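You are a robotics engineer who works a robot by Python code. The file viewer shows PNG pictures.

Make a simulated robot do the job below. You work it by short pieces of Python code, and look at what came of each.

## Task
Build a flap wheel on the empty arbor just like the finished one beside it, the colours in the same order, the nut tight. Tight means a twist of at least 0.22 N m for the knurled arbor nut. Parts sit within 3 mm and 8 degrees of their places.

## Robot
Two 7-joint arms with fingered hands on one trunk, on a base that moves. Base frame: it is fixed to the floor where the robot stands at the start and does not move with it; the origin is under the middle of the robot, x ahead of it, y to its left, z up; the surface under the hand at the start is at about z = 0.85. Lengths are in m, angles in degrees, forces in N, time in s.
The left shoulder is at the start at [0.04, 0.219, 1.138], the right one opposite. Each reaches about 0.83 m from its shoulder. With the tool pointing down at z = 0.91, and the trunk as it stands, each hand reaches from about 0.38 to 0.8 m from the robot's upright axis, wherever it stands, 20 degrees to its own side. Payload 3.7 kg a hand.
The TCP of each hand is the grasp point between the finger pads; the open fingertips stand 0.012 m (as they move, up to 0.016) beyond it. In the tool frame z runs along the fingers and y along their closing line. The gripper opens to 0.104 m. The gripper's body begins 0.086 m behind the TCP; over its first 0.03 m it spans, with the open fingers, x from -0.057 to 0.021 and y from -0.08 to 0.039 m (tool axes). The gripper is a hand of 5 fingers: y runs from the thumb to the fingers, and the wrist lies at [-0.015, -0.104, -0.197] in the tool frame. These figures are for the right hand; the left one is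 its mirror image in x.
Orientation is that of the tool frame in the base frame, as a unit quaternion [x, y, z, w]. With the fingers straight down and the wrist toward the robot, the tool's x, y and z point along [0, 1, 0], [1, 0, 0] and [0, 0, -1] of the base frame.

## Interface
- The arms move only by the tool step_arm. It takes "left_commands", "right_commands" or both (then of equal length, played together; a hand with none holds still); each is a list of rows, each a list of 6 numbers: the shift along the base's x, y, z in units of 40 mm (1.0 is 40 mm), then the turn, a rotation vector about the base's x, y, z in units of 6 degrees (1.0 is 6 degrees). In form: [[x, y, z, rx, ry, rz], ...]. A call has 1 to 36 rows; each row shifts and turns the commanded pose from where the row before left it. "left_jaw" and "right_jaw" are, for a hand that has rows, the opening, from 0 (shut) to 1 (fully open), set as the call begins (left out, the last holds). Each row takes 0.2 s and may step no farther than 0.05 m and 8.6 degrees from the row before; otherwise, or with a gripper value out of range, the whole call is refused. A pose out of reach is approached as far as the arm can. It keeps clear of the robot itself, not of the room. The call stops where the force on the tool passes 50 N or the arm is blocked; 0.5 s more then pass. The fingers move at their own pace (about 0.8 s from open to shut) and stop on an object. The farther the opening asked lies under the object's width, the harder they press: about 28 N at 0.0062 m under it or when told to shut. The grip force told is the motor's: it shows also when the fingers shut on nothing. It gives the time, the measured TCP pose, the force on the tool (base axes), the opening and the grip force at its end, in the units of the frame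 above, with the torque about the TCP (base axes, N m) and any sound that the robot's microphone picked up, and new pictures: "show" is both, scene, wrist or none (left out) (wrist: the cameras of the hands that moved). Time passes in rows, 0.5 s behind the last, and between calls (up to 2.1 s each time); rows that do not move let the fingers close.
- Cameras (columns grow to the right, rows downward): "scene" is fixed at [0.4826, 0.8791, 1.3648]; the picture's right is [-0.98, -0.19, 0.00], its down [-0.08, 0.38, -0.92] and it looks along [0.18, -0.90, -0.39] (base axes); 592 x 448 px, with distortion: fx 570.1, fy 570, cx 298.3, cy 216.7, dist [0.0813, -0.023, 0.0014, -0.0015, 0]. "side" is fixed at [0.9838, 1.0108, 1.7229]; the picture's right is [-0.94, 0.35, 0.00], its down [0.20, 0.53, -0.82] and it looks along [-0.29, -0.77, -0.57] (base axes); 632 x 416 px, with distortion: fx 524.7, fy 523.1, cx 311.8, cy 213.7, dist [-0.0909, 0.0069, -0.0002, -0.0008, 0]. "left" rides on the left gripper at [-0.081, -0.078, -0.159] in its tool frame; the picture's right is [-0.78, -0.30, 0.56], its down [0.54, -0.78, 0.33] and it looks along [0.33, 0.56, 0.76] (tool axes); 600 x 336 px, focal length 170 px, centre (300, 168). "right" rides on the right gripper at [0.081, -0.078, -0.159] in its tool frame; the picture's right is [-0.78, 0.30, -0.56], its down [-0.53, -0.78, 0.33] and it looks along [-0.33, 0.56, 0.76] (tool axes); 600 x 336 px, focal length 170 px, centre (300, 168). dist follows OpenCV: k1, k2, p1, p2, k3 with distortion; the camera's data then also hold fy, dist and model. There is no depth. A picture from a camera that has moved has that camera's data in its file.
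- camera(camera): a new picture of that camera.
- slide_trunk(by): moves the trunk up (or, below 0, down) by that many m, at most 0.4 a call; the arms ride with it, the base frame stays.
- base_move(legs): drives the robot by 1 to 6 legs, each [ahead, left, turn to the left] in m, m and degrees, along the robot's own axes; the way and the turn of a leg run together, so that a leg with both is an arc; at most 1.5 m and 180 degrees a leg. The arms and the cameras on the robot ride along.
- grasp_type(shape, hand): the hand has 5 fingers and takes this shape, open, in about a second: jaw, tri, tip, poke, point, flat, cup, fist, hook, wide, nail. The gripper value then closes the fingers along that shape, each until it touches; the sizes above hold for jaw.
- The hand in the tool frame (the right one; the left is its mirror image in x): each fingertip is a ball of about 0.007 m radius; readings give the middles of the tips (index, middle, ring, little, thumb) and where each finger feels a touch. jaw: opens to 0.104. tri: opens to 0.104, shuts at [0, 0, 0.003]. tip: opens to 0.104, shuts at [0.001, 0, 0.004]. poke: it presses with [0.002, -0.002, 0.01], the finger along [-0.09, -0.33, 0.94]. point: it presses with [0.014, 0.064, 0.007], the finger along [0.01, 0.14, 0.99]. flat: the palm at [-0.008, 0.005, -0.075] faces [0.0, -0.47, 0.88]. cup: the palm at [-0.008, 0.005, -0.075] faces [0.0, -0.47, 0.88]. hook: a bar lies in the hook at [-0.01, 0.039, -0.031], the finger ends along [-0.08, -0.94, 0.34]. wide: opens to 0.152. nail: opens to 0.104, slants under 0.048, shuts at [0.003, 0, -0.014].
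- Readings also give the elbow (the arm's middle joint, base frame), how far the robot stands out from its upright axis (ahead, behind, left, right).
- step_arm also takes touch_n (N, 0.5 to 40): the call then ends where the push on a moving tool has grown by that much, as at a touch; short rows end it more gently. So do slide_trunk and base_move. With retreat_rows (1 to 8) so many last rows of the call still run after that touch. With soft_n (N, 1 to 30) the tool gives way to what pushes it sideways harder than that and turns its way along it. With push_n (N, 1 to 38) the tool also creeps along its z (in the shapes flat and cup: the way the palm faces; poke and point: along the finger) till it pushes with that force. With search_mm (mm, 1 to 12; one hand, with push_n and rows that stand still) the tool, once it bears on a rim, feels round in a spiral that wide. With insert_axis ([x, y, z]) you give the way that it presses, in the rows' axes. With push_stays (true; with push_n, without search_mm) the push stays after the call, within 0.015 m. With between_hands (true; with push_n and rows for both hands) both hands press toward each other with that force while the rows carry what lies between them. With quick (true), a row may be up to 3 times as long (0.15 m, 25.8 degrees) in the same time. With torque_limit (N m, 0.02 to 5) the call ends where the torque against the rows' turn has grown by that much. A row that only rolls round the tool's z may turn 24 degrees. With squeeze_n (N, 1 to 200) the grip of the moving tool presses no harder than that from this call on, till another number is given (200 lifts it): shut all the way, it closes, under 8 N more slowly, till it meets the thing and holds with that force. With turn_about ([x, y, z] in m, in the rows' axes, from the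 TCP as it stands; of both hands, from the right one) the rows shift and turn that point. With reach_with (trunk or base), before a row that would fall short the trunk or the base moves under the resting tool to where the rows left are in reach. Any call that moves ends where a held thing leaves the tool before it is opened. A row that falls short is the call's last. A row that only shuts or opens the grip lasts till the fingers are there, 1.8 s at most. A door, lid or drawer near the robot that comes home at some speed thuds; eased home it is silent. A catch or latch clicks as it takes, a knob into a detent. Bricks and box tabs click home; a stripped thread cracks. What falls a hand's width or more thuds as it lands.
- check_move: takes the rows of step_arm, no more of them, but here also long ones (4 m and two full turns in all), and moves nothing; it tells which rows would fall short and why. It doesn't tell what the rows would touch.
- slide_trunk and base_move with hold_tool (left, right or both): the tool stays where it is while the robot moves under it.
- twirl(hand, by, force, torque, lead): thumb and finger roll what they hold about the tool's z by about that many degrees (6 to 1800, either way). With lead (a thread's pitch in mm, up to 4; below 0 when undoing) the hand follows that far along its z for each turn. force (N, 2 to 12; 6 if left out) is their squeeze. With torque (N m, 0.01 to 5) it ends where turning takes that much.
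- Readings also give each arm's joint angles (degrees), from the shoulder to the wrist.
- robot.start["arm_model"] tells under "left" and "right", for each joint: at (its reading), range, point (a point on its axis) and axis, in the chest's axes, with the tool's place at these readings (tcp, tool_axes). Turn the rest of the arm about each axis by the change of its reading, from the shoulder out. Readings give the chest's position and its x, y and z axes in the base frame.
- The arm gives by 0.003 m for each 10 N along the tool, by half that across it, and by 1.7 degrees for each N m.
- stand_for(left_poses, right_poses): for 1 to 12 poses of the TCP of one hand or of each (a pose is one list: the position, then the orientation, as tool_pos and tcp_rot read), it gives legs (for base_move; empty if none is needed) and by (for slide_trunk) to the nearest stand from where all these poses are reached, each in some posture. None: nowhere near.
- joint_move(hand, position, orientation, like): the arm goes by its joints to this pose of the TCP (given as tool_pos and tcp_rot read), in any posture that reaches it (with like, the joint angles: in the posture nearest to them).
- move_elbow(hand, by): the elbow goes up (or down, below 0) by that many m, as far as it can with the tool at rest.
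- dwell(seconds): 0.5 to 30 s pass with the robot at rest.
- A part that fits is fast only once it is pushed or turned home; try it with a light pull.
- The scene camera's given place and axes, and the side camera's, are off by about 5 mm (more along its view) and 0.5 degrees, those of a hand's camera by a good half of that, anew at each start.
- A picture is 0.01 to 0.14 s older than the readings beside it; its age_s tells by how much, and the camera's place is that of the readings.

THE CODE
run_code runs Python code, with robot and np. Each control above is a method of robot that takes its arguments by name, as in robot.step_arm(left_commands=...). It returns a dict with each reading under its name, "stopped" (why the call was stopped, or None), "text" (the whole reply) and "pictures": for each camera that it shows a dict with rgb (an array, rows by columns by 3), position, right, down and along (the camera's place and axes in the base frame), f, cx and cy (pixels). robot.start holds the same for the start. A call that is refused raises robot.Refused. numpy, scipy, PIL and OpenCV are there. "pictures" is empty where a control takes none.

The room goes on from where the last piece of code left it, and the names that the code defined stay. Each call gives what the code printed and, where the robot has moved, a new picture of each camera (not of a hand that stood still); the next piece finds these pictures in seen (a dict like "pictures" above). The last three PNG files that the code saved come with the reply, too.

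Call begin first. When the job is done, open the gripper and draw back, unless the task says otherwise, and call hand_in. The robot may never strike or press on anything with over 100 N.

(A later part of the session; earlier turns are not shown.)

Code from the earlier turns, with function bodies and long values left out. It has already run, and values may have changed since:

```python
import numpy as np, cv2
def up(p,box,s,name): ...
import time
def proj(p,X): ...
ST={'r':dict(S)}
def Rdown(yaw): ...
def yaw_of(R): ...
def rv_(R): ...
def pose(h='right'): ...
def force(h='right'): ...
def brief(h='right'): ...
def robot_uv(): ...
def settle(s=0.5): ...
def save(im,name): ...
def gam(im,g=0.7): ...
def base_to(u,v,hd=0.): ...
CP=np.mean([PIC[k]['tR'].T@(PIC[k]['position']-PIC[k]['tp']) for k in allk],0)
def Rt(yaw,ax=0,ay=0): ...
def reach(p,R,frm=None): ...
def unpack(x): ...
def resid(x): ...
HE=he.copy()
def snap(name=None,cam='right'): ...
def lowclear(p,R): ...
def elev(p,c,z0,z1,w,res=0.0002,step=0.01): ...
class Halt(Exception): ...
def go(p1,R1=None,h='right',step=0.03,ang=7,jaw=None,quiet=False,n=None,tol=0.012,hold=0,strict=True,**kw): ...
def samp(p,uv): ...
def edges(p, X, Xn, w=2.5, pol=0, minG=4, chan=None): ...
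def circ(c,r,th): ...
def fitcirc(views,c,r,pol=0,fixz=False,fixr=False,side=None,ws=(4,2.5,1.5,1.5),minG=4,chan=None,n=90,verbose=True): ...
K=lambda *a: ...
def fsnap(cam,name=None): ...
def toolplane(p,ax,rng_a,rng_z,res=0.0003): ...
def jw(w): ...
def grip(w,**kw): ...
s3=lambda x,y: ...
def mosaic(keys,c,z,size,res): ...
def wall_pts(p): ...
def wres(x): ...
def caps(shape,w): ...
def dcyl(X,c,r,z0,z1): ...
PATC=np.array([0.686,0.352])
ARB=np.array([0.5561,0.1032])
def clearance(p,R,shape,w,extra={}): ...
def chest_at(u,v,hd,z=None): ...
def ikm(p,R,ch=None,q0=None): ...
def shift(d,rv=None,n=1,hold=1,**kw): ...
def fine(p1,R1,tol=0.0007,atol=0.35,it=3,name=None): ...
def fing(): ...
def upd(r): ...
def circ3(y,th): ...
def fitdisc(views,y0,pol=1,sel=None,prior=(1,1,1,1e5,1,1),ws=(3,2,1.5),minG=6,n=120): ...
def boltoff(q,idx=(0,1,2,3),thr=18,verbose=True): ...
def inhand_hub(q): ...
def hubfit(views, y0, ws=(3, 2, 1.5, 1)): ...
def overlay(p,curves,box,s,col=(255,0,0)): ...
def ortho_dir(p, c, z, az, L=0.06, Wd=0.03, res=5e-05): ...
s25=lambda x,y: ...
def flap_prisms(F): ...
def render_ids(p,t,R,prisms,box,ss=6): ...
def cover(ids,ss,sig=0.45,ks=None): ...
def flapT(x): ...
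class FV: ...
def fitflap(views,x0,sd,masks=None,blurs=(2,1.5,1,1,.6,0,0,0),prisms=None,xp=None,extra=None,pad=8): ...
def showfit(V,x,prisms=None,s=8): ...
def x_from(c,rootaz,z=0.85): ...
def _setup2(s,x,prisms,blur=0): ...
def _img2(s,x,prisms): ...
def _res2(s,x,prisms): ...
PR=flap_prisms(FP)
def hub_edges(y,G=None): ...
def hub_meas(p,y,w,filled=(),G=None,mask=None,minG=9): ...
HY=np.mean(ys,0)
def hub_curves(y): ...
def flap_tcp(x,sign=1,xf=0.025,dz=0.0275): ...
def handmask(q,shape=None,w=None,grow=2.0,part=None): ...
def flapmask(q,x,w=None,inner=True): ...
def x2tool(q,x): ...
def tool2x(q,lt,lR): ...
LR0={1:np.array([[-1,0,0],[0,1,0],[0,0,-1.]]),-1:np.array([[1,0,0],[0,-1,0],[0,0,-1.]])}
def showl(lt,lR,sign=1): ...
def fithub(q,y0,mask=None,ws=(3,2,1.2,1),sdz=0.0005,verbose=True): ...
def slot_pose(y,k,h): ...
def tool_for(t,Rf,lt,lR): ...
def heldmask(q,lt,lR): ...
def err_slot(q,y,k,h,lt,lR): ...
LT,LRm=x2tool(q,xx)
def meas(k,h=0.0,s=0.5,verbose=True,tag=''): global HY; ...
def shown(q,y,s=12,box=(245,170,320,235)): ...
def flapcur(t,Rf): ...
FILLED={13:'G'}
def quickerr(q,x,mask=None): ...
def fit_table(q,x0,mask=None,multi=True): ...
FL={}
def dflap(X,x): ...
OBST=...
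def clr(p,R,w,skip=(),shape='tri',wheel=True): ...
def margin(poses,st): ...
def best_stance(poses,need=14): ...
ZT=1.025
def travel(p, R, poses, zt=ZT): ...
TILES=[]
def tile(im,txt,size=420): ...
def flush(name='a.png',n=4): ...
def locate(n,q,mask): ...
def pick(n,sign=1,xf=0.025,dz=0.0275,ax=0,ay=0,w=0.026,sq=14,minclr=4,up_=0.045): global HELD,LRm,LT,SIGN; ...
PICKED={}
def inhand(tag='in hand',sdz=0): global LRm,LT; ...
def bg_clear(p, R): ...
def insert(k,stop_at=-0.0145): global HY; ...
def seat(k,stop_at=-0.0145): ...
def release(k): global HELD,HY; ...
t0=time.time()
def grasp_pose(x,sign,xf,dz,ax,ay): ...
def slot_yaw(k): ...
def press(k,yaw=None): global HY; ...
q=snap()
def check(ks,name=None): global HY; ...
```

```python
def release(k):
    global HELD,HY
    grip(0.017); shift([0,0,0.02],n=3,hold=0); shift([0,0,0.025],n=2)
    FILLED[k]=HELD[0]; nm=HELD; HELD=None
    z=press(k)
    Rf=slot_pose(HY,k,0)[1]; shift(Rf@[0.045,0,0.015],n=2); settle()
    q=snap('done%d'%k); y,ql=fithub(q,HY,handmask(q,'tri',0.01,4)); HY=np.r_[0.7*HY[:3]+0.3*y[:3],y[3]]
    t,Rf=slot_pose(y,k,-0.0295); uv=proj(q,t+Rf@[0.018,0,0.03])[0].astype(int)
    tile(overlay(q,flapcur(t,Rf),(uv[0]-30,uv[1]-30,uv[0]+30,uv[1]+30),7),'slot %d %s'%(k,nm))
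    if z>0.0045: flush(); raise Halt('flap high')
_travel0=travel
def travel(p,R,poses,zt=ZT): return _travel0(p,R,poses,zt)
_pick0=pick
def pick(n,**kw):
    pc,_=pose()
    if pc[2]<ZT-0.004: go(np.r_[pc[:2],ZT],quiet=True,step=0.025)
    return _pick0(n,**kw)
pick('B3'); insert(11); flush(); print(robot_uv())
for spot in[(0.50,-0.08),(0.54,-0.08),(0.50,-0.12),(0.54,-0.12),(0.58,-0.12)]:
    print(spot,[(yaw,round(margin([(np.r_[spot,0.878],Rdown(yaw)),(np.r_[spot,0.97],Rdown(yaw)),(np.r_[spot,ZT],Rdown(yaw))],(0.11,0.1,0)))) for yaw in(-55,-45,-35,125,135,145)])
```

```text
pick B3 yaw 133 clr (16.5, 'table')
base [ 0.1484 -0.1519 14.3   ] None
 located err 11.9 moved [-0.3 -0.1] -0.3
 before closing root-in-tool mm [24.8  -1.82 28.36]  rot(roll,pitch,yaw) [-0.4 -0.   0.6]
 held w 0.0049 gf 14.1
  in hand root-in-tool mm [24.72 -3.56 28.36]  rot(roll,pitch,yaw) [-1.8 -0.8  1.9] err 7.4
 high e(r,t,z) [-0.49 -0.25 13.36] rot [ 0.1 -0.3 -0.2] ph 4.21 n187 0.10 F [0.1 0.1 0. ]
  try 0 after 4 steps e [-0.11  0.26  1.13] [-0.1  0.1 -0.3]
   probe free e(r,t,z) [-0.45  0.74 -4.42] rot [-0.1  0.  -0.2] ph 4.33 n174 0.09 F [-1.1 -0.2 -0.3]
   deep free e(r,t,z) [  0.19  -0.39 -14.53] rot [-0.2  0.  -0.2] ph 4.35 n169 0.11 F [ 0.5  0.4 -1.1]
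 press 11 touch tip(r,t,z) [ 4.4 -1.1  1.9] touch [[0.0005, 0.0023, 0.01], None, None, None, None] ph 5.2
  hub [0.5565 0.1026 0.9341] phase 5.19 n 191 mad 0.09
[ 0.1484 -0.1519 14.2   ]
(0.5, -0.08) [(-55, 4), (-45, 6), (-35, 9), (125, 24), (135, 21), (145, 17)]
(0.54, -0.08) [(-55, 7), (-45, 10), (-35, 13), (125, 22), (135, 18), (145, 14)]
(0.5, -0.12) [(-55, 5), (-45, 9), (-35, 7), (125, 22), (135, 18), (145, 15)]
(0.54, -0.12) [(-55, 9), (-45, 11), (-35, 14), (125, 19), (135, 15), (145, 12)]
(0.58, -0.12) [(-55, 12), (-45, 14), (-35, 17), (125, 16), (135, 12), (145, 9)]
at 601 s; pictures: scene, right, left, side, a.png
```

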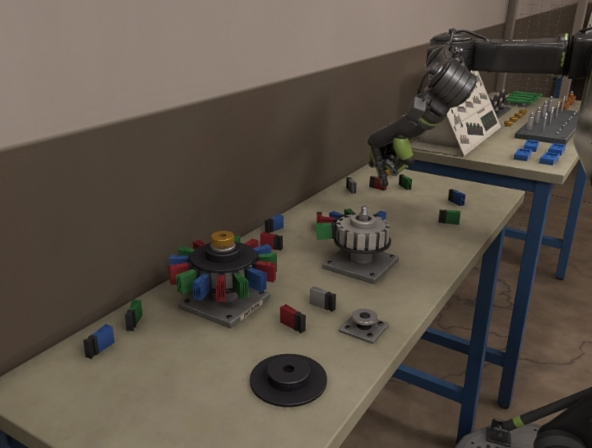

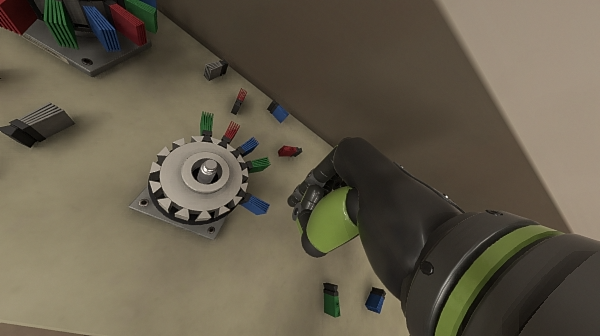

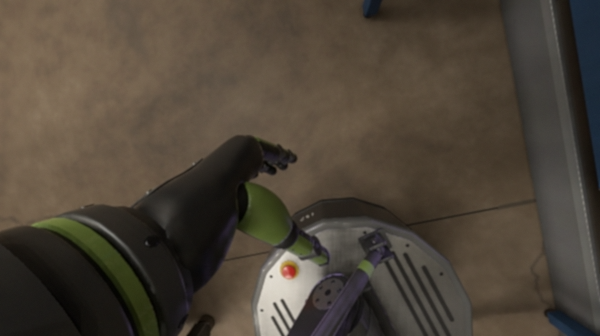

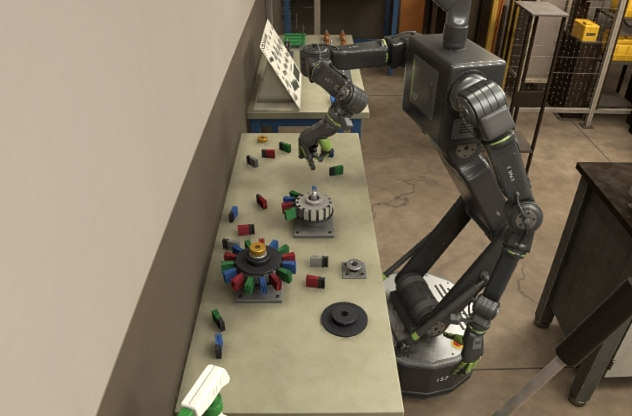

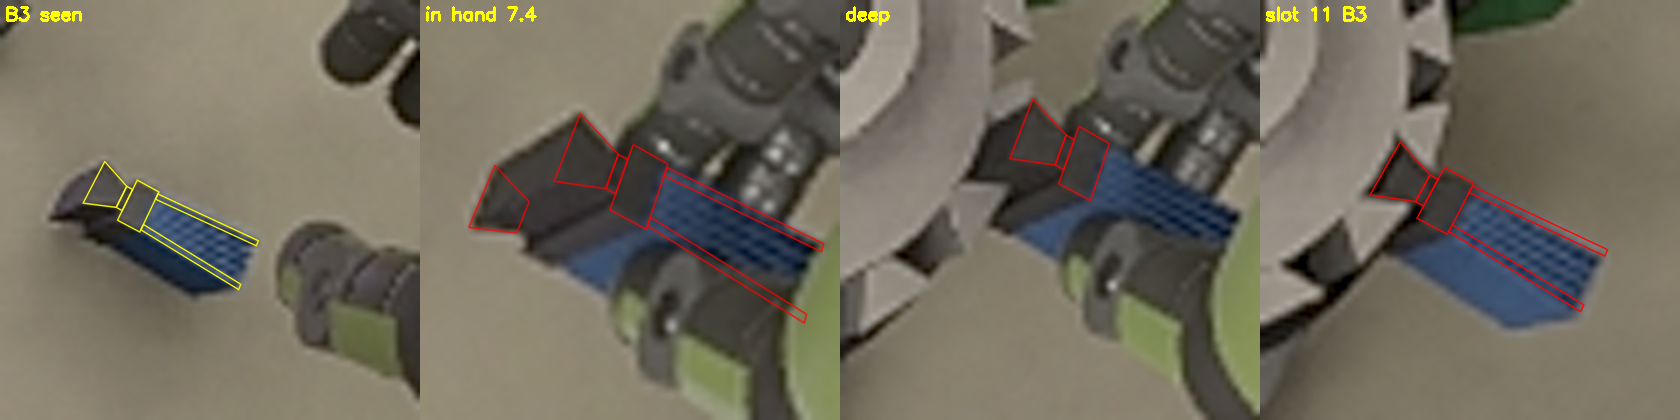

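```python
def yawn(R): return (yaw_of(R)+90)%360-90
def travel(p,R,poses,zt=ZT):
    pc,Rc=pose()
    if pc[2]<zt-0.004: go(np.r_[pc[:2],zt],quiet=True,step=0.025)
    a,b=yawn(Rc),yawn(R)
    if abs(a-b)>130:
        pm=np.r_[(pose()[0][:2]+p[:2])/2,zt]; pm[0]=min(pm[0],0.68); ok,tx=reach(pm,Rdown((a+b)/2))
        if ok: go(pm,Rdown((a+b)/2),quiet=True,step=0.04,ang=8)
        elif best_stance([(np.r_[p[:2],zt],R)]+poses)[0] is None: raise Halt(tx)
    return _travel0(p,R,poses,zt)
def place(spot,rootaz,w=0.026):
    global HELD
    x=x_from(spot,rootaz); t,Rf=flapT(x); pg,R=tool_for(t,Rf,LT,LRm)
    c=min(clr(pg+[0,0,h],R,w) for h in(0,0.02,0.05)); print('place',HELD,'yaw %.0f'%yaw_of(R),c)
    if c[0]<6: raise Halt('clearance')
    travel(pg,R,[(pg,R)]); settle(); go(pg+[0,0,0.012],R,quiet=True,step=0.02); settle(); q=snap()
    d=pg[2]-q['tp'][2]-0.002; r=shift([0,0,d],n=int(-d/0.001)+1,touch_n=2); settle(); q=snap('pl'); print(' down',r['stopped'] is not None,((q['tp']-pg)*1e3).round(1),force()[0])
    if r['stopped'] is None:
        r=shift([0,0,-0.002],n=3,touch_n=2); settle(); q=snap('pl'); print(' down',r['stopped'] is not None,((q['tp']-pg)*1e3).round(1),force()[0])
    x=tool2x(q,LT,LRm); x[2]=0.85; x[4:]=0
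    grip(w); shift([0,0,0.02],n=3,hold=0); shift([0,0,0.065],n=3); settle(); FL[HELD]=x; n=HELD; HELD=None
    q=snap('pl2'); err,x=locate(n,q,handmask(q,'tri',w)); print(' stands at',x[:2],'root az %.1f'%((np.degrees(x[3])+180)%360),'err %.1f'%err); FL[n]=x
    tile(overlay(q,flapcur(*flapT(x)),(235,175,305,245),6,(255,255,0)),n+' placed')
base_to(0.11,0.1,0) if False else None
pick('R10',sign=-1)
q=snap(); tile(gam(q['rgb'][165:235,255:325]),'held')
place((0.55,-0.09),52); flush()
```

```text
pick R10 yaw 33 clr (16.5, 'table')
 located err 10.9 moved [-0.1  0.8] 0.0
 before closing root-in-tool mm [-23.71  -1.64  27.89]  rot(roll,pitch,yaw) [-0.  -0.  -0.2]
 held w 0.0065 gf 13.8
place R10 yaw 142 (16.9, 'table')
 down True [-1.8  0.8  1. ] [ 0.3035  0.3285 -0.3   ]
 stands at [ 0.5636 -0.071 ] root az 48.4 err 13.5
at 635 s; pictures: scene, right, side, a.png
```

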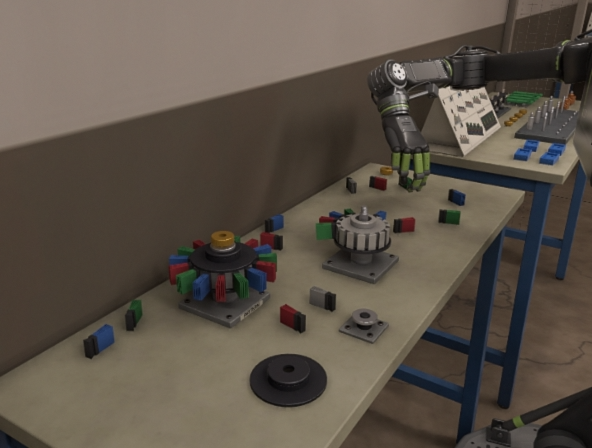

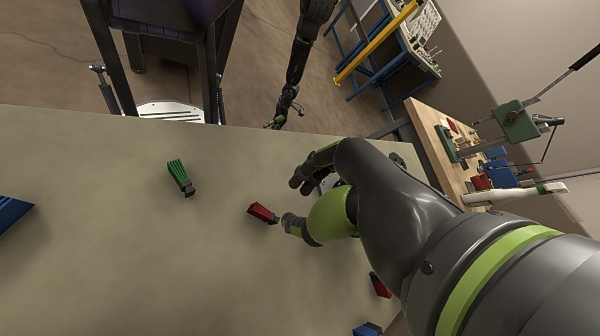

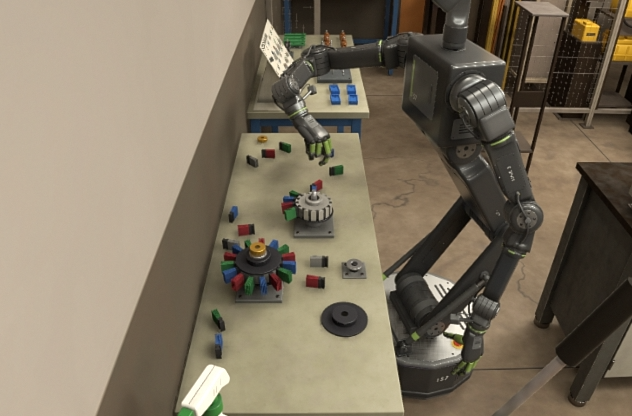

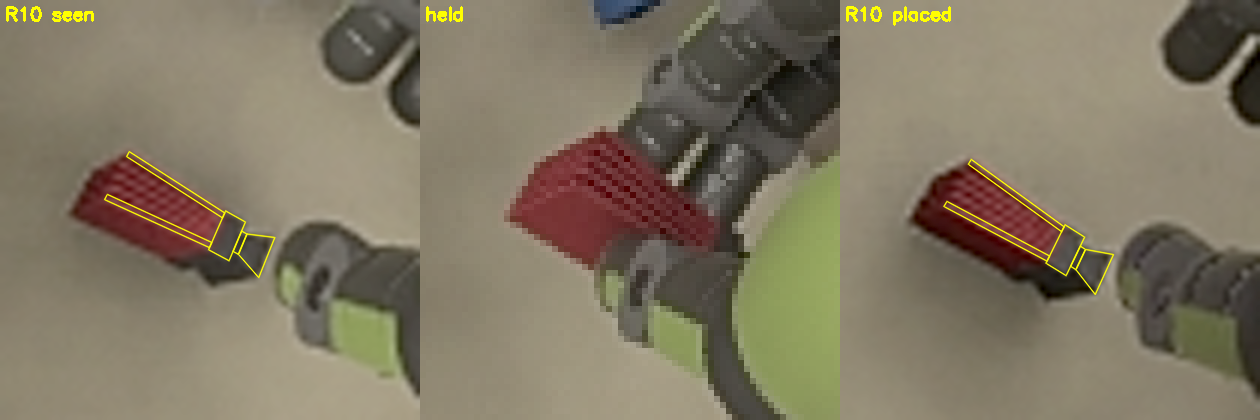

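```python
pick('R10'); insert(12); flush(); print(FILLED, [ (k,round(slot_yaw(k))) for k in range(15) if k not in FILLED])
```

```text
pick R10 yaw -42 clr (16.5, 'table')
 located err 9.8 moved [-0.3 -0.1] -0.1
 before closing root-in-tool mm [25.09 -2.24 27.67]  rot(roll,pitch,yaw) [-0.1  0.1 -0.2]
 held w 0.0051 gf 14.4
  in hand root-in-tool mm [25.48 -0.87 27.67]  rot(roll,pitch,yaw) [-1.5  1.1 -0.9] err 6.9
 high e(r,t,z) [-2.12 -0.94 11.97] rot [-0.   0.1  0.4] ph 5.22 n184 0.10 F [-0.3  0.2  0.2]
  try 0 after 6 steps e [ 0.2  -0.09  1.44] [ 0.1  0.1 -0.1]
   probe free e(r,t,z) [-0.53 -0.05 -2.48] rot [ 0.   0.  -0.1] ph 5.20 n178 0.09 F [ 0.  -0.3  1.3]
   deep free e(r,t,z) [  1.2    0.42 -14.37] rot [-0.  -0.  -1.3] ph 6.37 n173 0.09 F [ 0.2  0.7 -0.2]
 press 12 touch tip(r,t,z) [ 4.8 -0.8  2. ] touch [[0.0009, 0.0023, 0.0097], None, None, None, None] ph 6.0
  hub [0.5564 0.1042 0.9332] phase 5.99 n 202 mad 0.09
{13: 'G', 14: 'B', 1: 'G', 0: 'R', 11: 'B', 12: 'R'} [(2, 144), (3, 168), (4, 192), (5, 216), (6, 240), (7, 264), (8, -72), (9, -48), (10, -24)]
at 690 s; pictures: scene, right, side, a.png
```

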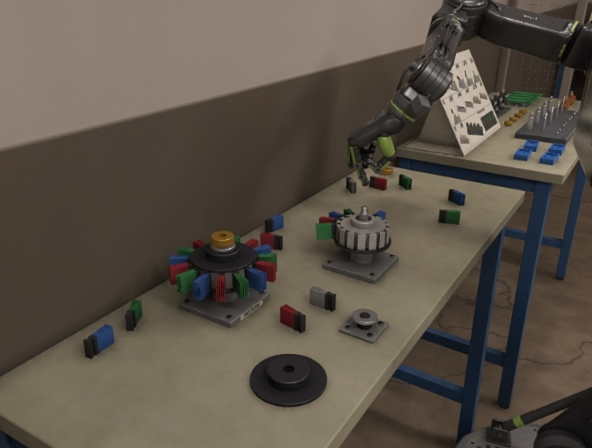

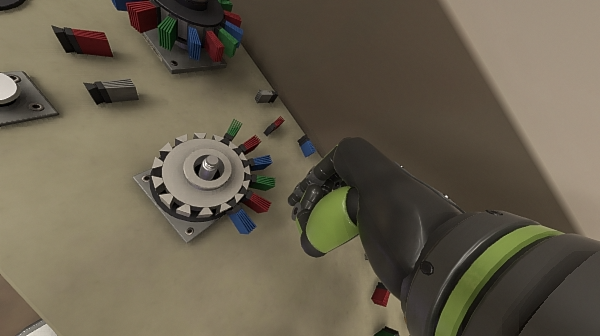

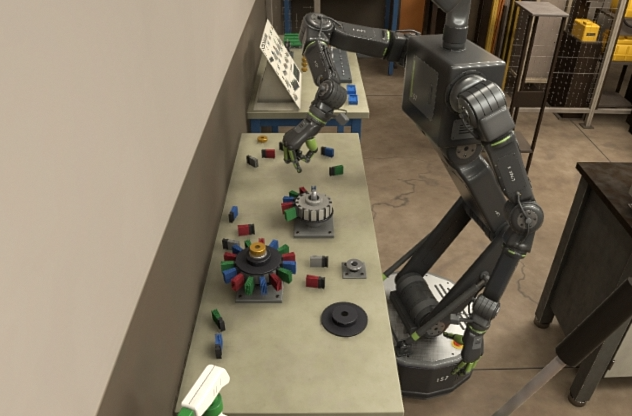

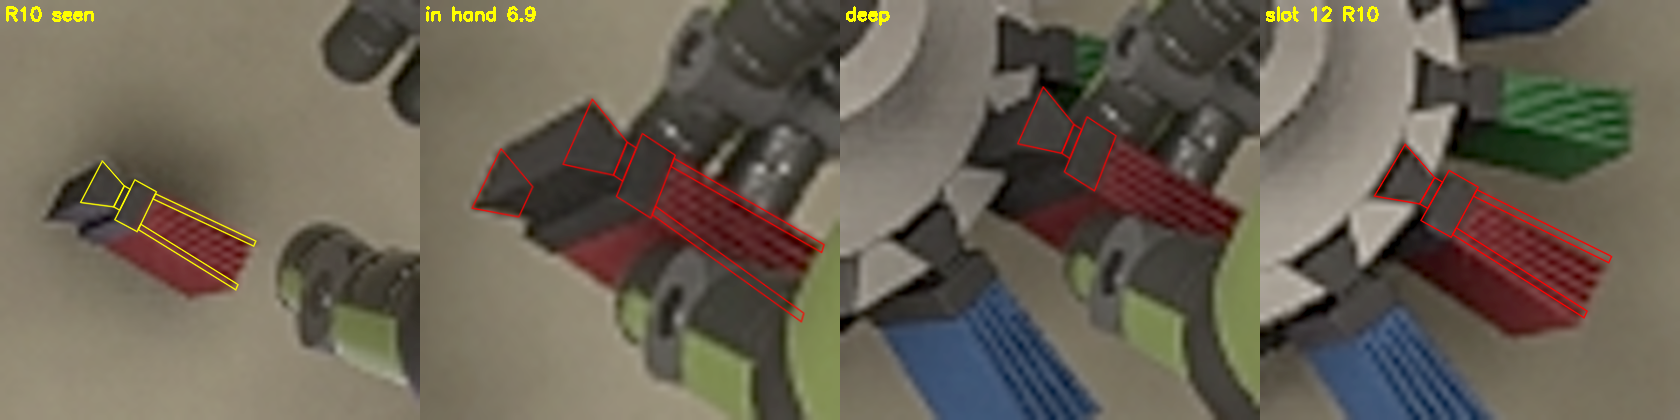

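```python
def turn_hub(deg,yaw0):
    global HY
    pc,_=pose()
    if pc[2]<ZT-0.004: go(np.r_[pc[:2],ZT],quiet=True,step=0.025)
    if ST['r']['right_shape']!='tri': upd(robot.grasp_type(shape='tri',hand='right'))
    grip(0.06)
    R=Rdown(yaw0); R2=Rdown(yaw0+deg); pg=np.r_[HY[:2],0.9485]
    travel(pg,R,[(pg,R),(pg,Rdown(yaw0+deg/2)),(pg,R2),(np.r_[pg[:2],ZT],R2)]); settle()
    go(pg+[0,0,0.02],R,quiet=True,step=0.02); q=fine(pg+[0,0,0.02],R,tol=0.001,it=2)
    r=shift(pg-q['tp'],n=6,touch_n=3); brief(); fing()
    if r['stopped']: shift([0,0,0.001])
    grip(0.0,squeeze_n=10); settle(); brief(); fing()
    n=int(abs(deg)/5)+1; r=shift([0,0,0],rv=[0,0,deg],n=n); brief(); fing()
    grip(0.06); shift([0,0,0.05],n=3); HY[3]+=np.radians(deg)
    go(np.r_[HY[:2],1.0]-R2[:,0]*0.08,R2,quiet=True); settle(); q=snap('th')
    best=None
    for dp in(0,-4,4,-8,8):
        y,ql=fithub(q,HY+[0,0,0,np.radians(dp)],handmask(q,'tri',0.06,3),verbose=False)
        if best is None or ql[1]/ql[0]<best[1][1]/best[1][0]: best=(y,ql)
    y,ql=best; HY=np.r_[0.7*HY[:3]+0.3*y[:3],y[3]]; print('phase',np.degrees(y[3]),ql,[(k,round(slot_yaw(k))) for k in range(15) if k not in FILLED])
    cur=hub_curves(y)+sum([flapcur(*slot_pose(y,k,-0.0295)) for k in FILLED],[])
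    save(overlay(q,cur,(90,100,310,290),5),'b.png')
turn_hub(120,-5)
```

```text
base [  0.1083   0.0979 -12.2   ] None
r t 707.9 p [0.5576 0.1029 0.9477] yaw -5.0 z [-0.     0.003 -1.   ] F [ 0.5 -0.2  2.3] M [-0.02 -0.08  0.03] w 0.0598 gf 0.1 q [101, 0, -112, 102, 58, -72, 107]  
 tips [[0.0082, 0.0369, 0.0043], [-0.0085, 0.0374, 0.0041], [-0.0246, -0.007, -0.0542], [-0.0353, -0.0076, -0.0618], [0.0001, -0.0378, 0.0026]] touch [None, [-0.0133, 0.0367, 0.0123], None, None, None]
r t 709.7 p [0.5567 0.103  0.9482] yaw -5.0 z [-0.     0.003 -1.   ] F [ 0.5 -0.2  1.7] M [0.02 0.06 0.01] w 0.0398 gf 8.1 q [101, 0, -112, 102, 58, -72, 107]  
 tips [[0.0086, 0.0261, 0.004], [-0.009, 0.0253, 0.0043], [-0.0247, -0.0073, -0.0616], [-0.0364, -0.0069, -0.0673], [0.0, -0.0301, 0.0028]] touch [[0.0079, 0.0222, 0.0042], [-0.0074, 0.0208, 0.0037], None, None, [0.0012, -0.0261, 0.0038]]
r t 715.2 p [0.5565 0.1032 0.9482] yaw 115.2 z [-0.006 -0.    -1.   ] F [1.6 1.8 1. ] M [ 0.02  0.02 -0.06] w 0.0361 gf 10.2 q [84, 5, -93, 67, 121, -70, -72]  
 tips [[0.0091, 0.0249, 0.004], [-0.009, 0.0235, 0.0045], [-0.0259, -0.0039, -0.066], [-0.0361, -0.0054, -0.0703], [-0.0001, -0.026, 0.0026]] touch [[0.0078, 0.022, 0.0048], [-0.0071, 0.0212, 0.0056], None, None, [-0.0002, -0.0237, 0.0022]]
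phase 118.49470091650603 (187, 0.0801047153196103) [(2, 256), (3, -80), (4, -56), (5, -32), (6, -8), (7, 16), (8, 40), (9, 64), (10, 88)]
at 719 s; pictures: scene, right, left, side, b.png
```

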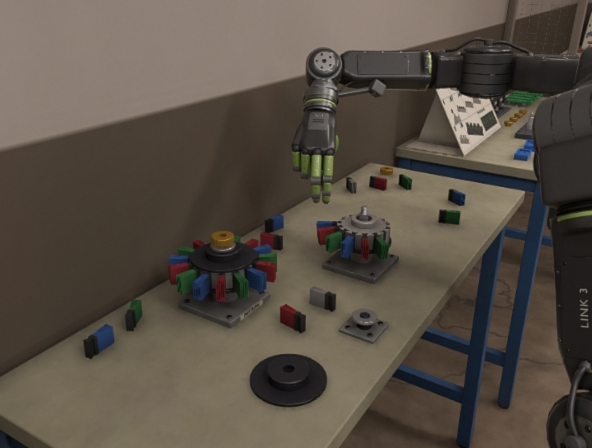

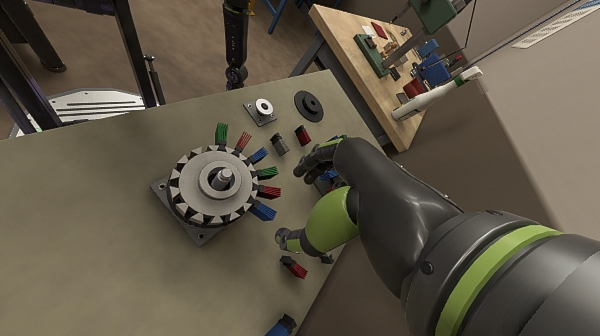

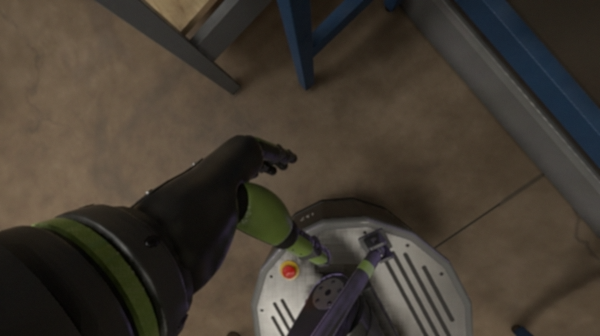

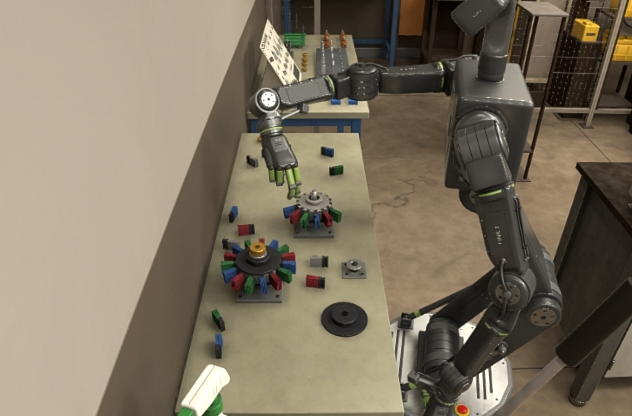

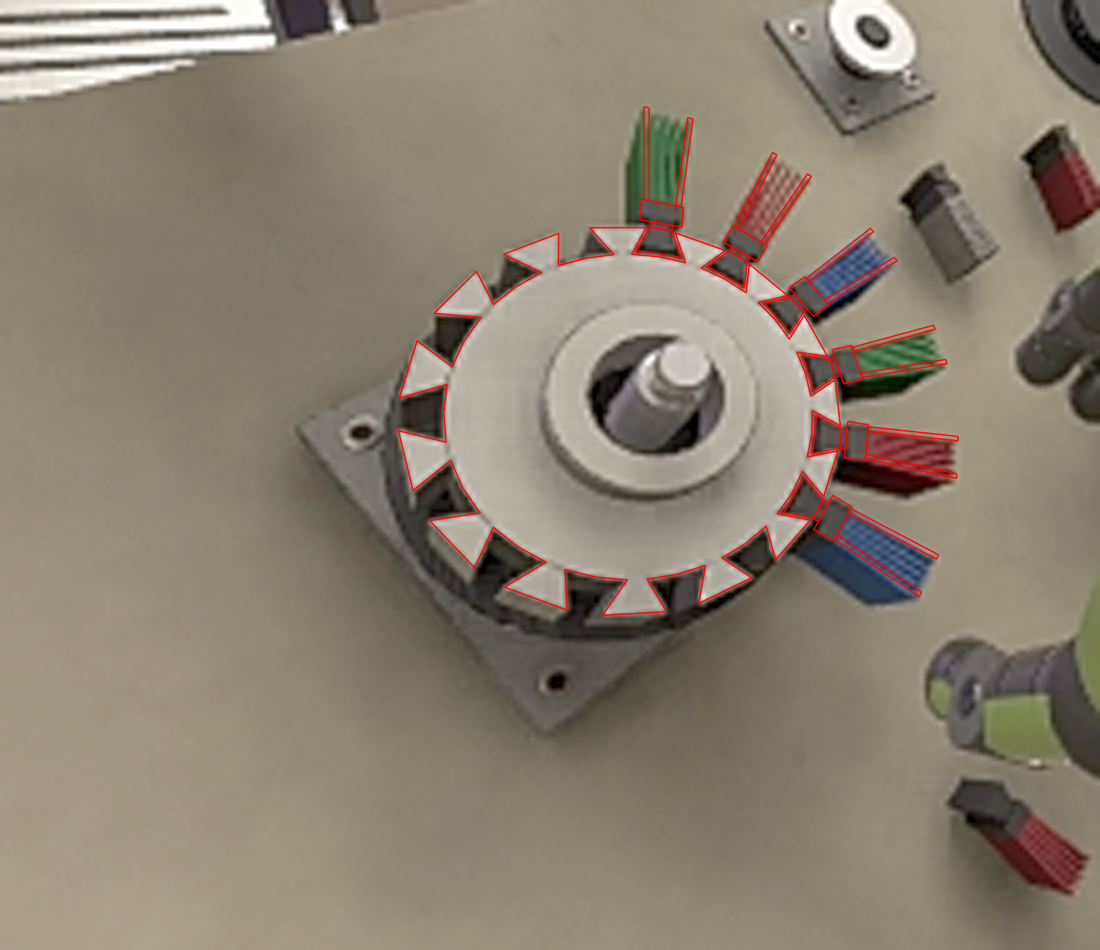

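```python
def via(n,k):
    pick(n,sign=-1); place((0.55,-0.09),52); pick(n); insert(k)
t0=time.time()
via('G4',10); via('R7',9); flush(n=6); print(time.time()-t0)
```

```text
pick G4 yaw 110 clr (16.5, 'table')
 located err 11.3 moved [-1.4 -0.7] 0.1
 before closing root-in-tool mm [-25.58  -1.77  28.34]  rot(roll,pitch,yaw) [-0.1 -0.3  0. ]
 held w 0.0077 gf 13.7
place G4 yaw 142 (17.3, 'table')
base [ 0.156  -0.0982 13.5   ] None
 down False [ 3.   0.8 -0.8] [ 0.1164  0.2578 -0.1   ]
 down False [ 2.1  1.2 -1.4] [-0.0582 -0.1289  0.7   ]
 stands at [ 0.5658 -0.0708] root az 52.8 err 13.5
pick G4 yaw -37 clr (16.5, 'table')
base [  0.0628   0.2159 -12.5   ] None
 located err 9.2 moved [0.1 1. ] -0.8
 before closing root-in-tool mm [25.41 -2.65 27.86]  rot(roll,pitch,yaw) [0.1 0.  0. ]
 held w 0.0065 gf 14.2
base [0.1153 0.216  0.1   ] None
  in hand root-in-tool mm [24.59 -0.21 27.86]  rot(roll,pitch,yaw) [ 0.4 -2.  -7. ] err 7.5
 high e(r,t,z) [ 0.2  -0.05 12.89] rot [-0.  -0.1  0.1] ph 118.57 n186 0.08 F [-0.3  0.4  0.1]
  try 0 after 7 steps e [0.03 0.23 1.48] [-0.1 -0.   0. ]
   probe free e(r,t,z) [-0.68 -0.06 -3.63] rot [-0.   0.   0.1] ph 118.45 n182 0.08 F [-0.3 -0.6  0. ]
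   deep free e(r,t,z) [ -1.12  -0.18 -13.81] rot [-0.   0.  -0.4] ph 118.96 n166 0.08 F [-0.6  0.1 -0.4]
 press 10 touch tip(r,t,z) [ 5.5 -0.3  1.1] touch [[0.0005, 0.0029, 0.0097], None, None, None, None] ph 119.4
  hub [0.5562 0.1029 0.9341] phase 121.03 n 203 mad 0.08
pick R7 yaw 86 clr (16.5, 'table')
base [ 0.1486 -0.1092  0.1   ] None
 located err 11.6 moved [ 0.2 -2.2] -0.7
 before closing root-in-tool mm [-24.54  -0.53  27.35]  rot(roll,pitch,yaw) [-0.2 -0.   0.1]
 held w 0.0063 gf 14.0
place R7 yaw 142 (16.3, 'table')
 down True [-0.7 -0.7  0. ] [-0.4677 -0.1767  0.7   ]
 stands at [ 0.5607 -0.0724] root az 55.9 err 13.5
pick R7 yaw -34 clr (16.5, 'table')
 located err 8.3 moved [0.6 2. ] -0.3
 before closing root-in-tool mm [23.2   0.36 28.17]  rot(roll,pitch,yaw) [ 0.4  0.  -0. ]
 held w 0.0064 gf 14.4
  in hand root-in-tool mm [23.1  -2.98 28.16]  rot(roll,pitch,yaw) [-1.5 -0.1  0.8] err 7.0
 high e(r,t,z) [ 0.64  0.43 11.86] rot [ 0.3  0.  -0.1] ph 121.06 n184 0.09 F [-0.1  0.4 -0.3]
  try 0 after 2 steps e [-0.29  0.15  0.93] [ 0.2 -0.1  0.2]
   probe free e(r,t,z) [ 0.36 -0.34 -3.01] rot [ 0.1 -0.1  0.2] ph 121.04 n184 0.10 F [0.1 1.  0.8]
   deep free e(r,t,z) [  0.01  -0.33 -14.59] rot [ 0.2 -0.1  0.2] ph 121.01 n178 0.08 F [-0.4 -1.  -0.5]
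 press 9 touch tip(r,t,z) [5.2 1.3 3. ] touch [[0.0052, 0.003, 0.0109], None, None, None, None] ph 120.7
  hub [0.5564 0.1029 0.9332] phase 120.62 n 193 mad 0.09
487.4858136177063
at 912 s; pictures: scene, right, left, side
```

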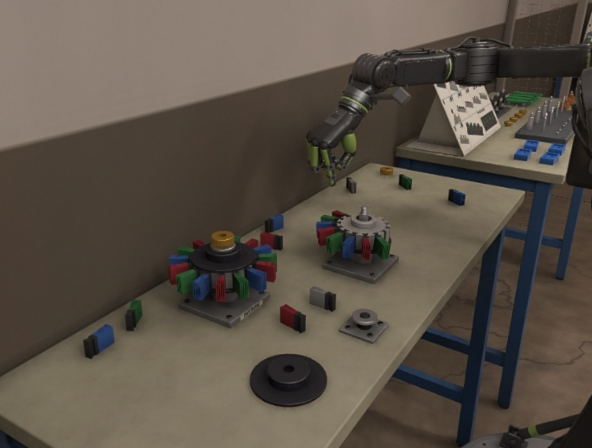

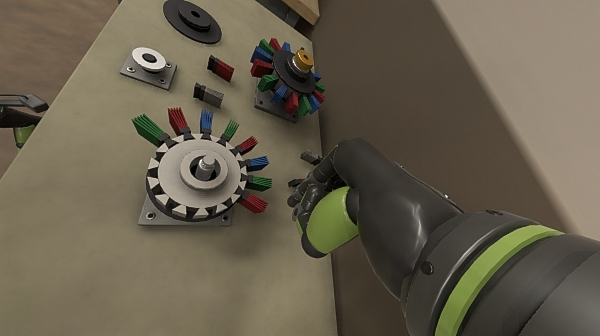

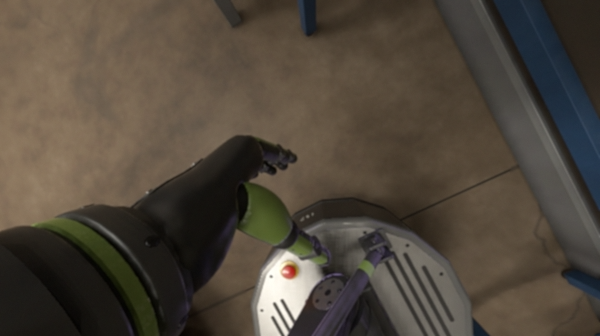

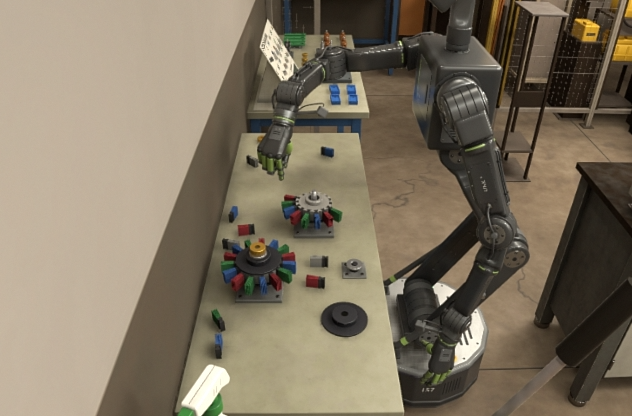

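```python
via('B8',8); flush('a.png',n=3)
via('G6',7); flush('b.png',n=3)
```

```text
pick B8 yaw 61 clr (16.5, 'table')
base [ 0.0627 -0.114  -0.2   ] None
 located err 11.5 moved [-0.1 -0.1] 0.4
 before closing root-in-tool mm [-22.98  -1.63  27.58]  rot(roll,pitch,yaw) [ 0.1 -0.1 -0.5]
 held w 0.0085 gf 13.9
place B8 yaw 142 (16.6, 'table')
 down False [-0.3 -1.1 -0.5] [ 0.8669 -0.3138 -0.2   ]
 down True [-2.6 -0.8 -0.6] [-0.5281  0.5488  0.8   ]
 stands at [ 0.5596 -0.0725] root az 53.8 err 15.0
pick B8 yaw -36 clr (16.5, 'table')
 located err 9.8 moved [0.5 0.1] -0.2
 before closing root-in-tool mm [23.46 -1.52 27.39]  rot(roll,pitch,yaw) [ 0.1  0.  -1.1]
 held w 0.0076 gf 13.7
  in hand root-in-tool mm [22.72 -0.23 27.39]  rot(roll,pitch,yaw) [-0.4 -0.3 -2.1] err 8.0
 high e(r,t,z) [-2.2   0.05 12.18] rot [-0.2 -0.2  0. ] ph 120.58 n173 0.09 F [-0.4 -0.1 -0.5]
  try 0 after 1 steps e [-0.12 -0.03  2.12] [-0.2  0.3  0. ]
   probe free e(r,t,z) [-0.46 -0.26 -2.11] rot [-0.3  0.4  0. ] ph 120.66 n176 0.09 F [-0.  -0.5  0.2]
   deep free e(r,t,z) [ -1.53  -0.74 -15.26] rot [-0.3  0.3  0. ] ph 120.63 n177 0.09 F [-0.3  0.3  0.2]
 press 8 touch tip(r,t,z) [ 6.3 -0.4  1.6] touch [[0.0003, 0.002, 0.0089], None, None, None, None] ph 120.3
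  hub [0.5573 0.1021 0.9341] phase 120.23 n 190 mad 0.08
pick G6 yaw 49 clr (16.5, 'table')
 located err 13.4 moved [ 0.4 -0.6] 2.6
 before closing root-in-tool mm [-23.92  -0.82  27.27]  rot(roll,pitch,yaw) [-0.  -0.3  0. ]
 held w 0.0062 gf 13.8
place G6 yaw 142 (16.3, 'table')
 down True [-0.2 -2.  -1.5] [-0.0935 -0.0353  1.4   ]
 stands at [ 0.5643 -0.0709] root az 54.3 err 16.5
pick G6 yaw -36 clr (16.5, 'table')
 located err 10.2 moved [-0.9  1.8] 0.1
 before closing root-in-tool mm [25.4   0.72 27.72]  rot(roll,pitch,yaw) [-0.3 -0.2 -0.3]
 held w 0.0047 gf 13.8
  in hand root-in-tool mm [25.17 -1.57 27.72]  rot(roll,pitch,yaw) [-0.2 -1.4 -1.3] err 8.2
 high e(r,t,z) [ 1.43  0.3  14.19] rot [-0.1  0.1 -0.1] ph 120.36 n188 0.08 F [-0.2 -0.2  0.4]
  try 0 after 7 steps e [-0.44 -0.57  1.77] [-0.   0.2 -0.1]
   probe free e(r,t,z) [ 0.17  0.27 -2.88] rot [-0.1  0.1 -0.1] ph 120.33 n173 0.09 F [-0.8 -0.4  0.8]
   deep free e(r,t,z) [ -0.62  -0.08 -14.54] rot [-0.1  0.2 -0.5] ph 120.80 n179 0.09 F [-0.   1.2 -0.5]
 press 7 touch tip(r,t,z) [ 3.9 -1.7 -0.8] touch [[0.0038, -0.006, 0.0081], None, None, None, None] ph 122.6
  hub [0.5555 0.102  0.9341] phase 122.62 n 201 mad 0.10
at 1091 s; pictures: scene, right, left, side, a.png, b.png
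```

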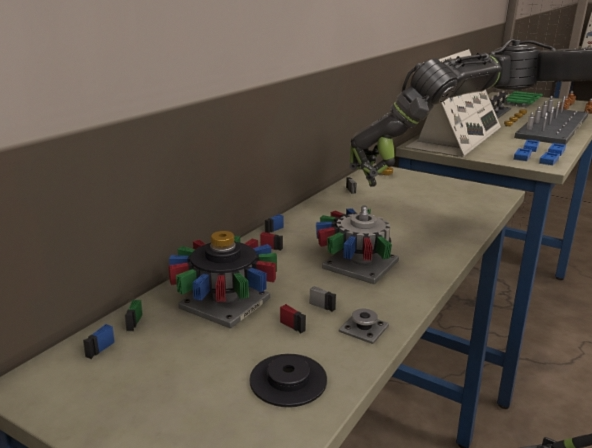

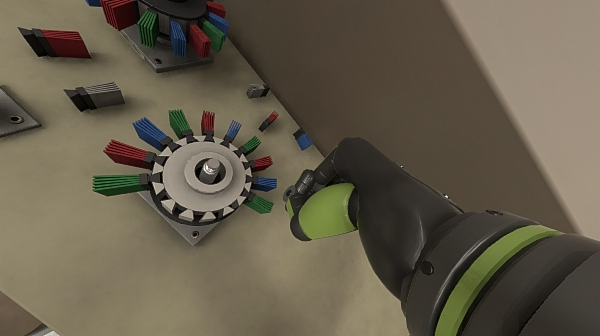

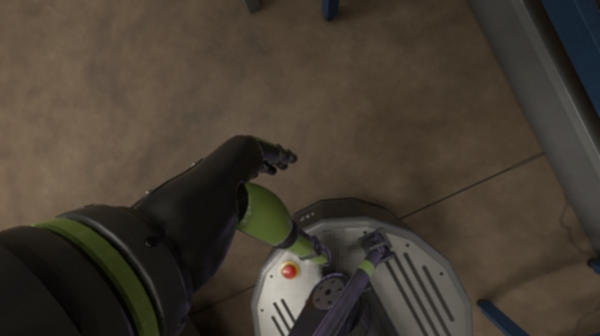

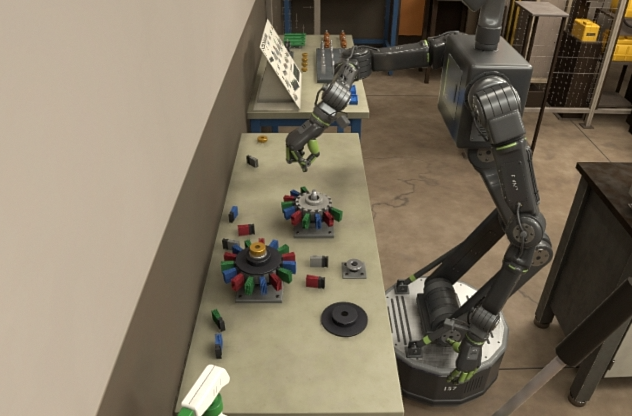

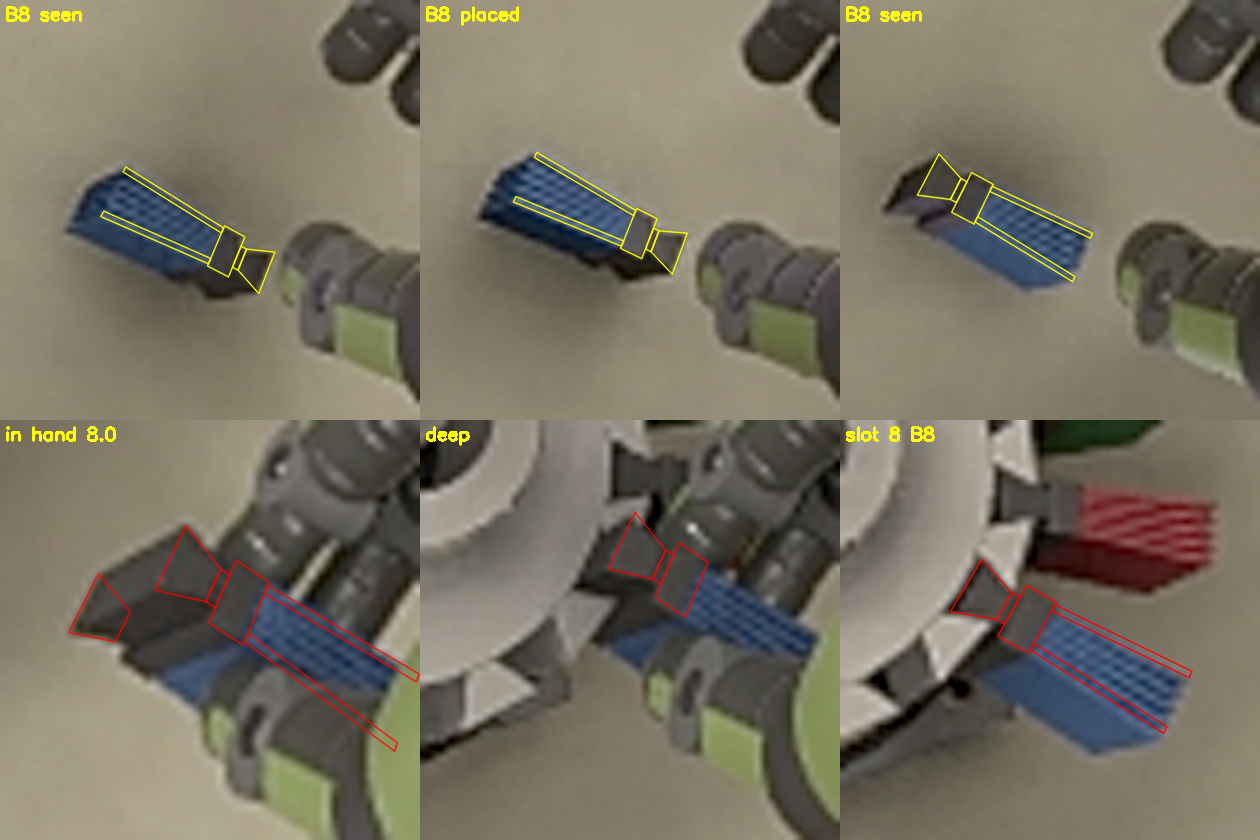

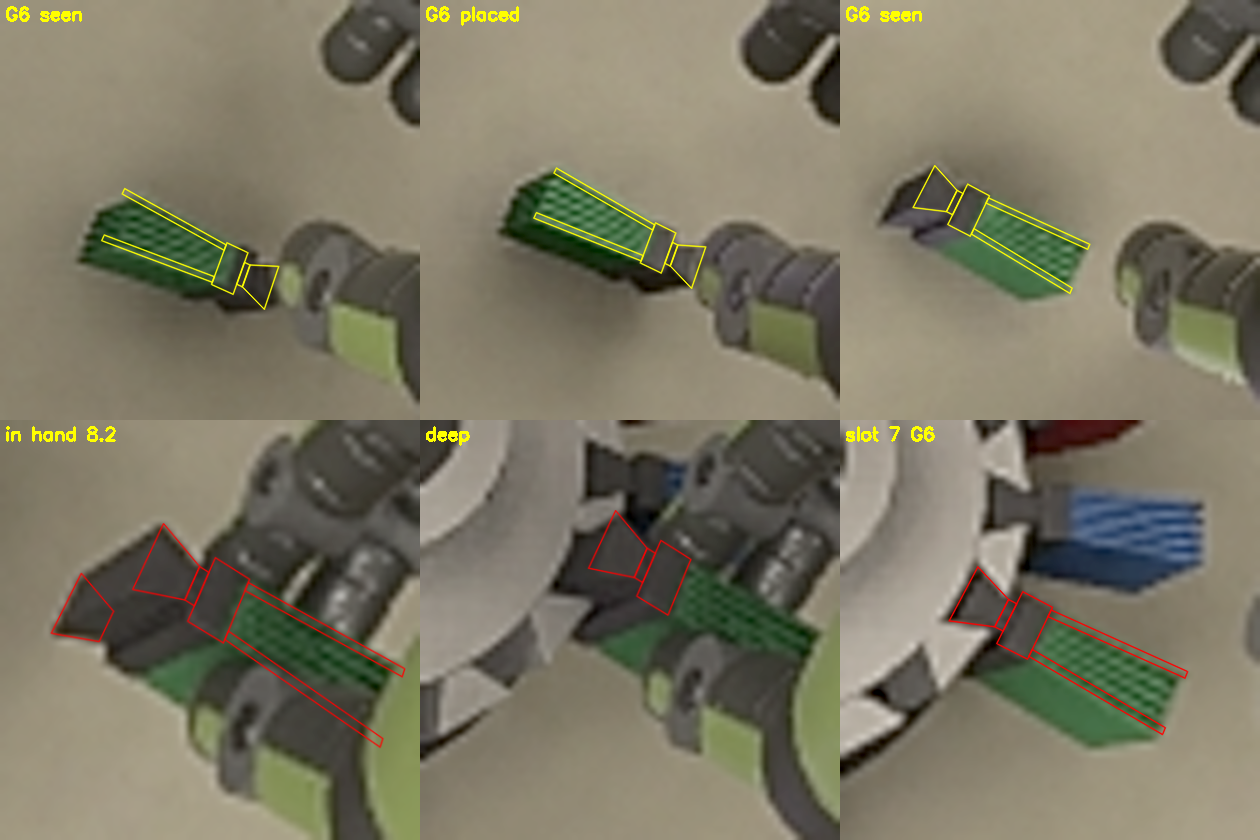

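```python
fing()
turn_hub(112,0)
for n in('R12','R13','B11','G14','B15'):
    print(n)
    for ax,ay,xf in[(0,0,.025),(0,0,.02),(-10,0,.025),(-18,0,.025),(-25,0,.025),(0,-10,.024),(0,-18,.022),(0,-25,.02),(0,-30,.02),(-10,-10,.025)]:
        pg,R=grasp_pose(FL[n],1,xf,0.0275,ax,ay); print('  ',(ax,ay,xf),min(clr(pg+[0,0,h],R,0.024,[n]) for h in(0,0.02,0.04,0.08)),end='')
    print()
```

```text
tips [[0.0038, -0.0091, -0.0006], [-0.0087, -0.0043, -0.0471], [-0.0247, -0.007, -0.0555], [-0.0371, -0.0089, -0.0607], [0.0157, 0.0086, -0.0394]] touch None
base [ 0.0723  0.0962 -0.6   ] None
r t 1107.9 p [0.554  0.1013 0.9483] yaw -0.4 z [-0.006  0.002 -1.   ] F [-0.6  0.6  0.1] M [0.04 0.01 0.01] w 0.0605 gf 0.0 q [78, 18, -90, 104, 42, -87, 88]  
 tips [[0.0079, 0.0367, 0.0039], [-0.009, 0.0367, 0.0034], [-0.0247, -0.007, -0.0555], [-0.0364, -0.0084, -0.0617], [0.0001, -0.0386, 0.0027]] touch None
r t 1110.3 p [0.5545 0.1025 0.9473] yaw -0.5 z [-0.003  0.002 -1.   ] F [ 1.1 -1.5 -0.3] M [-0.01 -0.09 -0.02] w 0.0401 gf 9.9 q [78, 18, -90, 104, 42, -87, 88]  
 tips [[0.0085, 0.0279, 0.0043], [-0.0094, 0.0267, 0.004], [-0.025, -0.0056, -0.0649], [-0.0365, -0.0056, -0.0701], [0.0002, -0.0279, 0.0036]] touch [[0.0092, 0.0242, 0.0052], [-0.0062, 0.0238, 0.0037], None, None, [0.0004, -0.0241, 0.0028]]
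r t 1115.3 p [0.5556 0.104  0.947 ] yaw 112.0 z [-0.002 -0.001 -1.   ] F [1.8 0.8 0.4] M [-0.08 -0.05 -0.08] w 0.034 gf 10.1 q [78, 19, -83, 72, 111, -72, -65]  
 tips [[0.0093, 0.0232, 0.0043], [-0.0094, 0.0228, 0.0035], [-0.0257, -0.0031, -0.0654], [-0.0364, -0.0054, -0.0717], [0.0008, -0.0248, 0.0034]] touch [[0.0085, 0.0223, 0.0033], [-0.0071, 0.0234, 0.0096], None, None, [0.0003, -0.0238, 0.004]]
phase 228.60239533166208 (201, 0.0866242064657116) [(2, 7), (3, 31), (4, 55), (5, 79), (6, 103)]
R12
   (0, 0, 0.025) (4.7, 'wall')   (0, 0, 0.02) (9.6, 'wall')   (-10, 0, 0.025) (-1.2, 'wall')   (-18, 0, 0.025) (-5.3, 'wall')   (-25, 0, 0.025) (-8.5, 'wall')   (0, -10, 0.024) (15.2, 'table')   (0, -18, 0.022) (14.2, 'table')   (0, -25, 0.02) (13.5, 'table')   (0, -30, 0.02) (10.7, 'wheel')   (-10, -10, 0.025) (13.3, 'table')
R13
   (0, 0, 0.025) (-14.5, 'pat')   (0, 0, 0.02) (-12.3, 'pat')   (-10, 0, 0.025) (-12.5, 'pat')   (-18, 0, 0.025) (-11.3, 'pat')   (-25, 0, 0.025) (-10.7, 'pat')   (0, -10, 0.024) (-6.3, 'pat')   (0, -18, 0.022) (5.1, 'pat')   (0, -25, 0.02) (13.5, 'table')   (0, -30, 0.02) (13.0, 'table')   (-10, -10, 0.025) (-3.7, 'pat')
B11
   (0, 0, 0.025) (-8.7, 'wall')   (0, 0, 0.02) (-9.7, 'wall')   (-10, 0, 0.025) (-2.4, 'wall')   (-18, 0, 0.025) (3.5, 'wall')   (-25, 0, 0.025) (8.8, 'table')   (0, -10, 0.024) (-10.0, 'wall')   (0, -18, 0.022) (-11.3, 'wall')   (0, -25, 0.02) (-12.5, 'wall')   (0, -30, 0.02) (-13.1, 'wall')   (-10, -10, 0.025) (-3.5, 'wall')
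G14
   (0, 0, 0.025) (1.0, 'wall')   (0, 0, 0.02) (3.7, 'wall')   (-10, 0, 0.025) (9.9, 'wall')   (-18, 0, 0.025) (-6.7, 'pat')   (-25, 0, 0.025) (-20.1, 'pat')   (0, -10, 0.024) (8.0, 'wall')   (0, -18, 0.022) (11.7, 'wall')   (0, -25, 0.02) (13.5, 'table')   (0, -30, 0.02) (13.0, 'table')   (-10, -10, 0.025) (13.3, 'table')
B15
   (0, 0, 0.025) (13.7, 'wall')   (0, 0, 0.02) (14.3, 'wall')   (-10, 0, 0.025) (13.2, 'table')   (-18, 0, 0.025) (10.8, 'table')   (-25, 0, 0.025) (8.8, 'table')   (0, -10, 0.024) (14.6, 'wall')   (0, -18, 0.022) (14.2, 'table')   (0, -25, 0.02) (13.5, 'table')   (0, -30, 0.02) (13.0, 'table')   (-10, -10, 0.025) (13.3, 'table')
at 1120 s; pictures: scene, right, left, side, b.png
```

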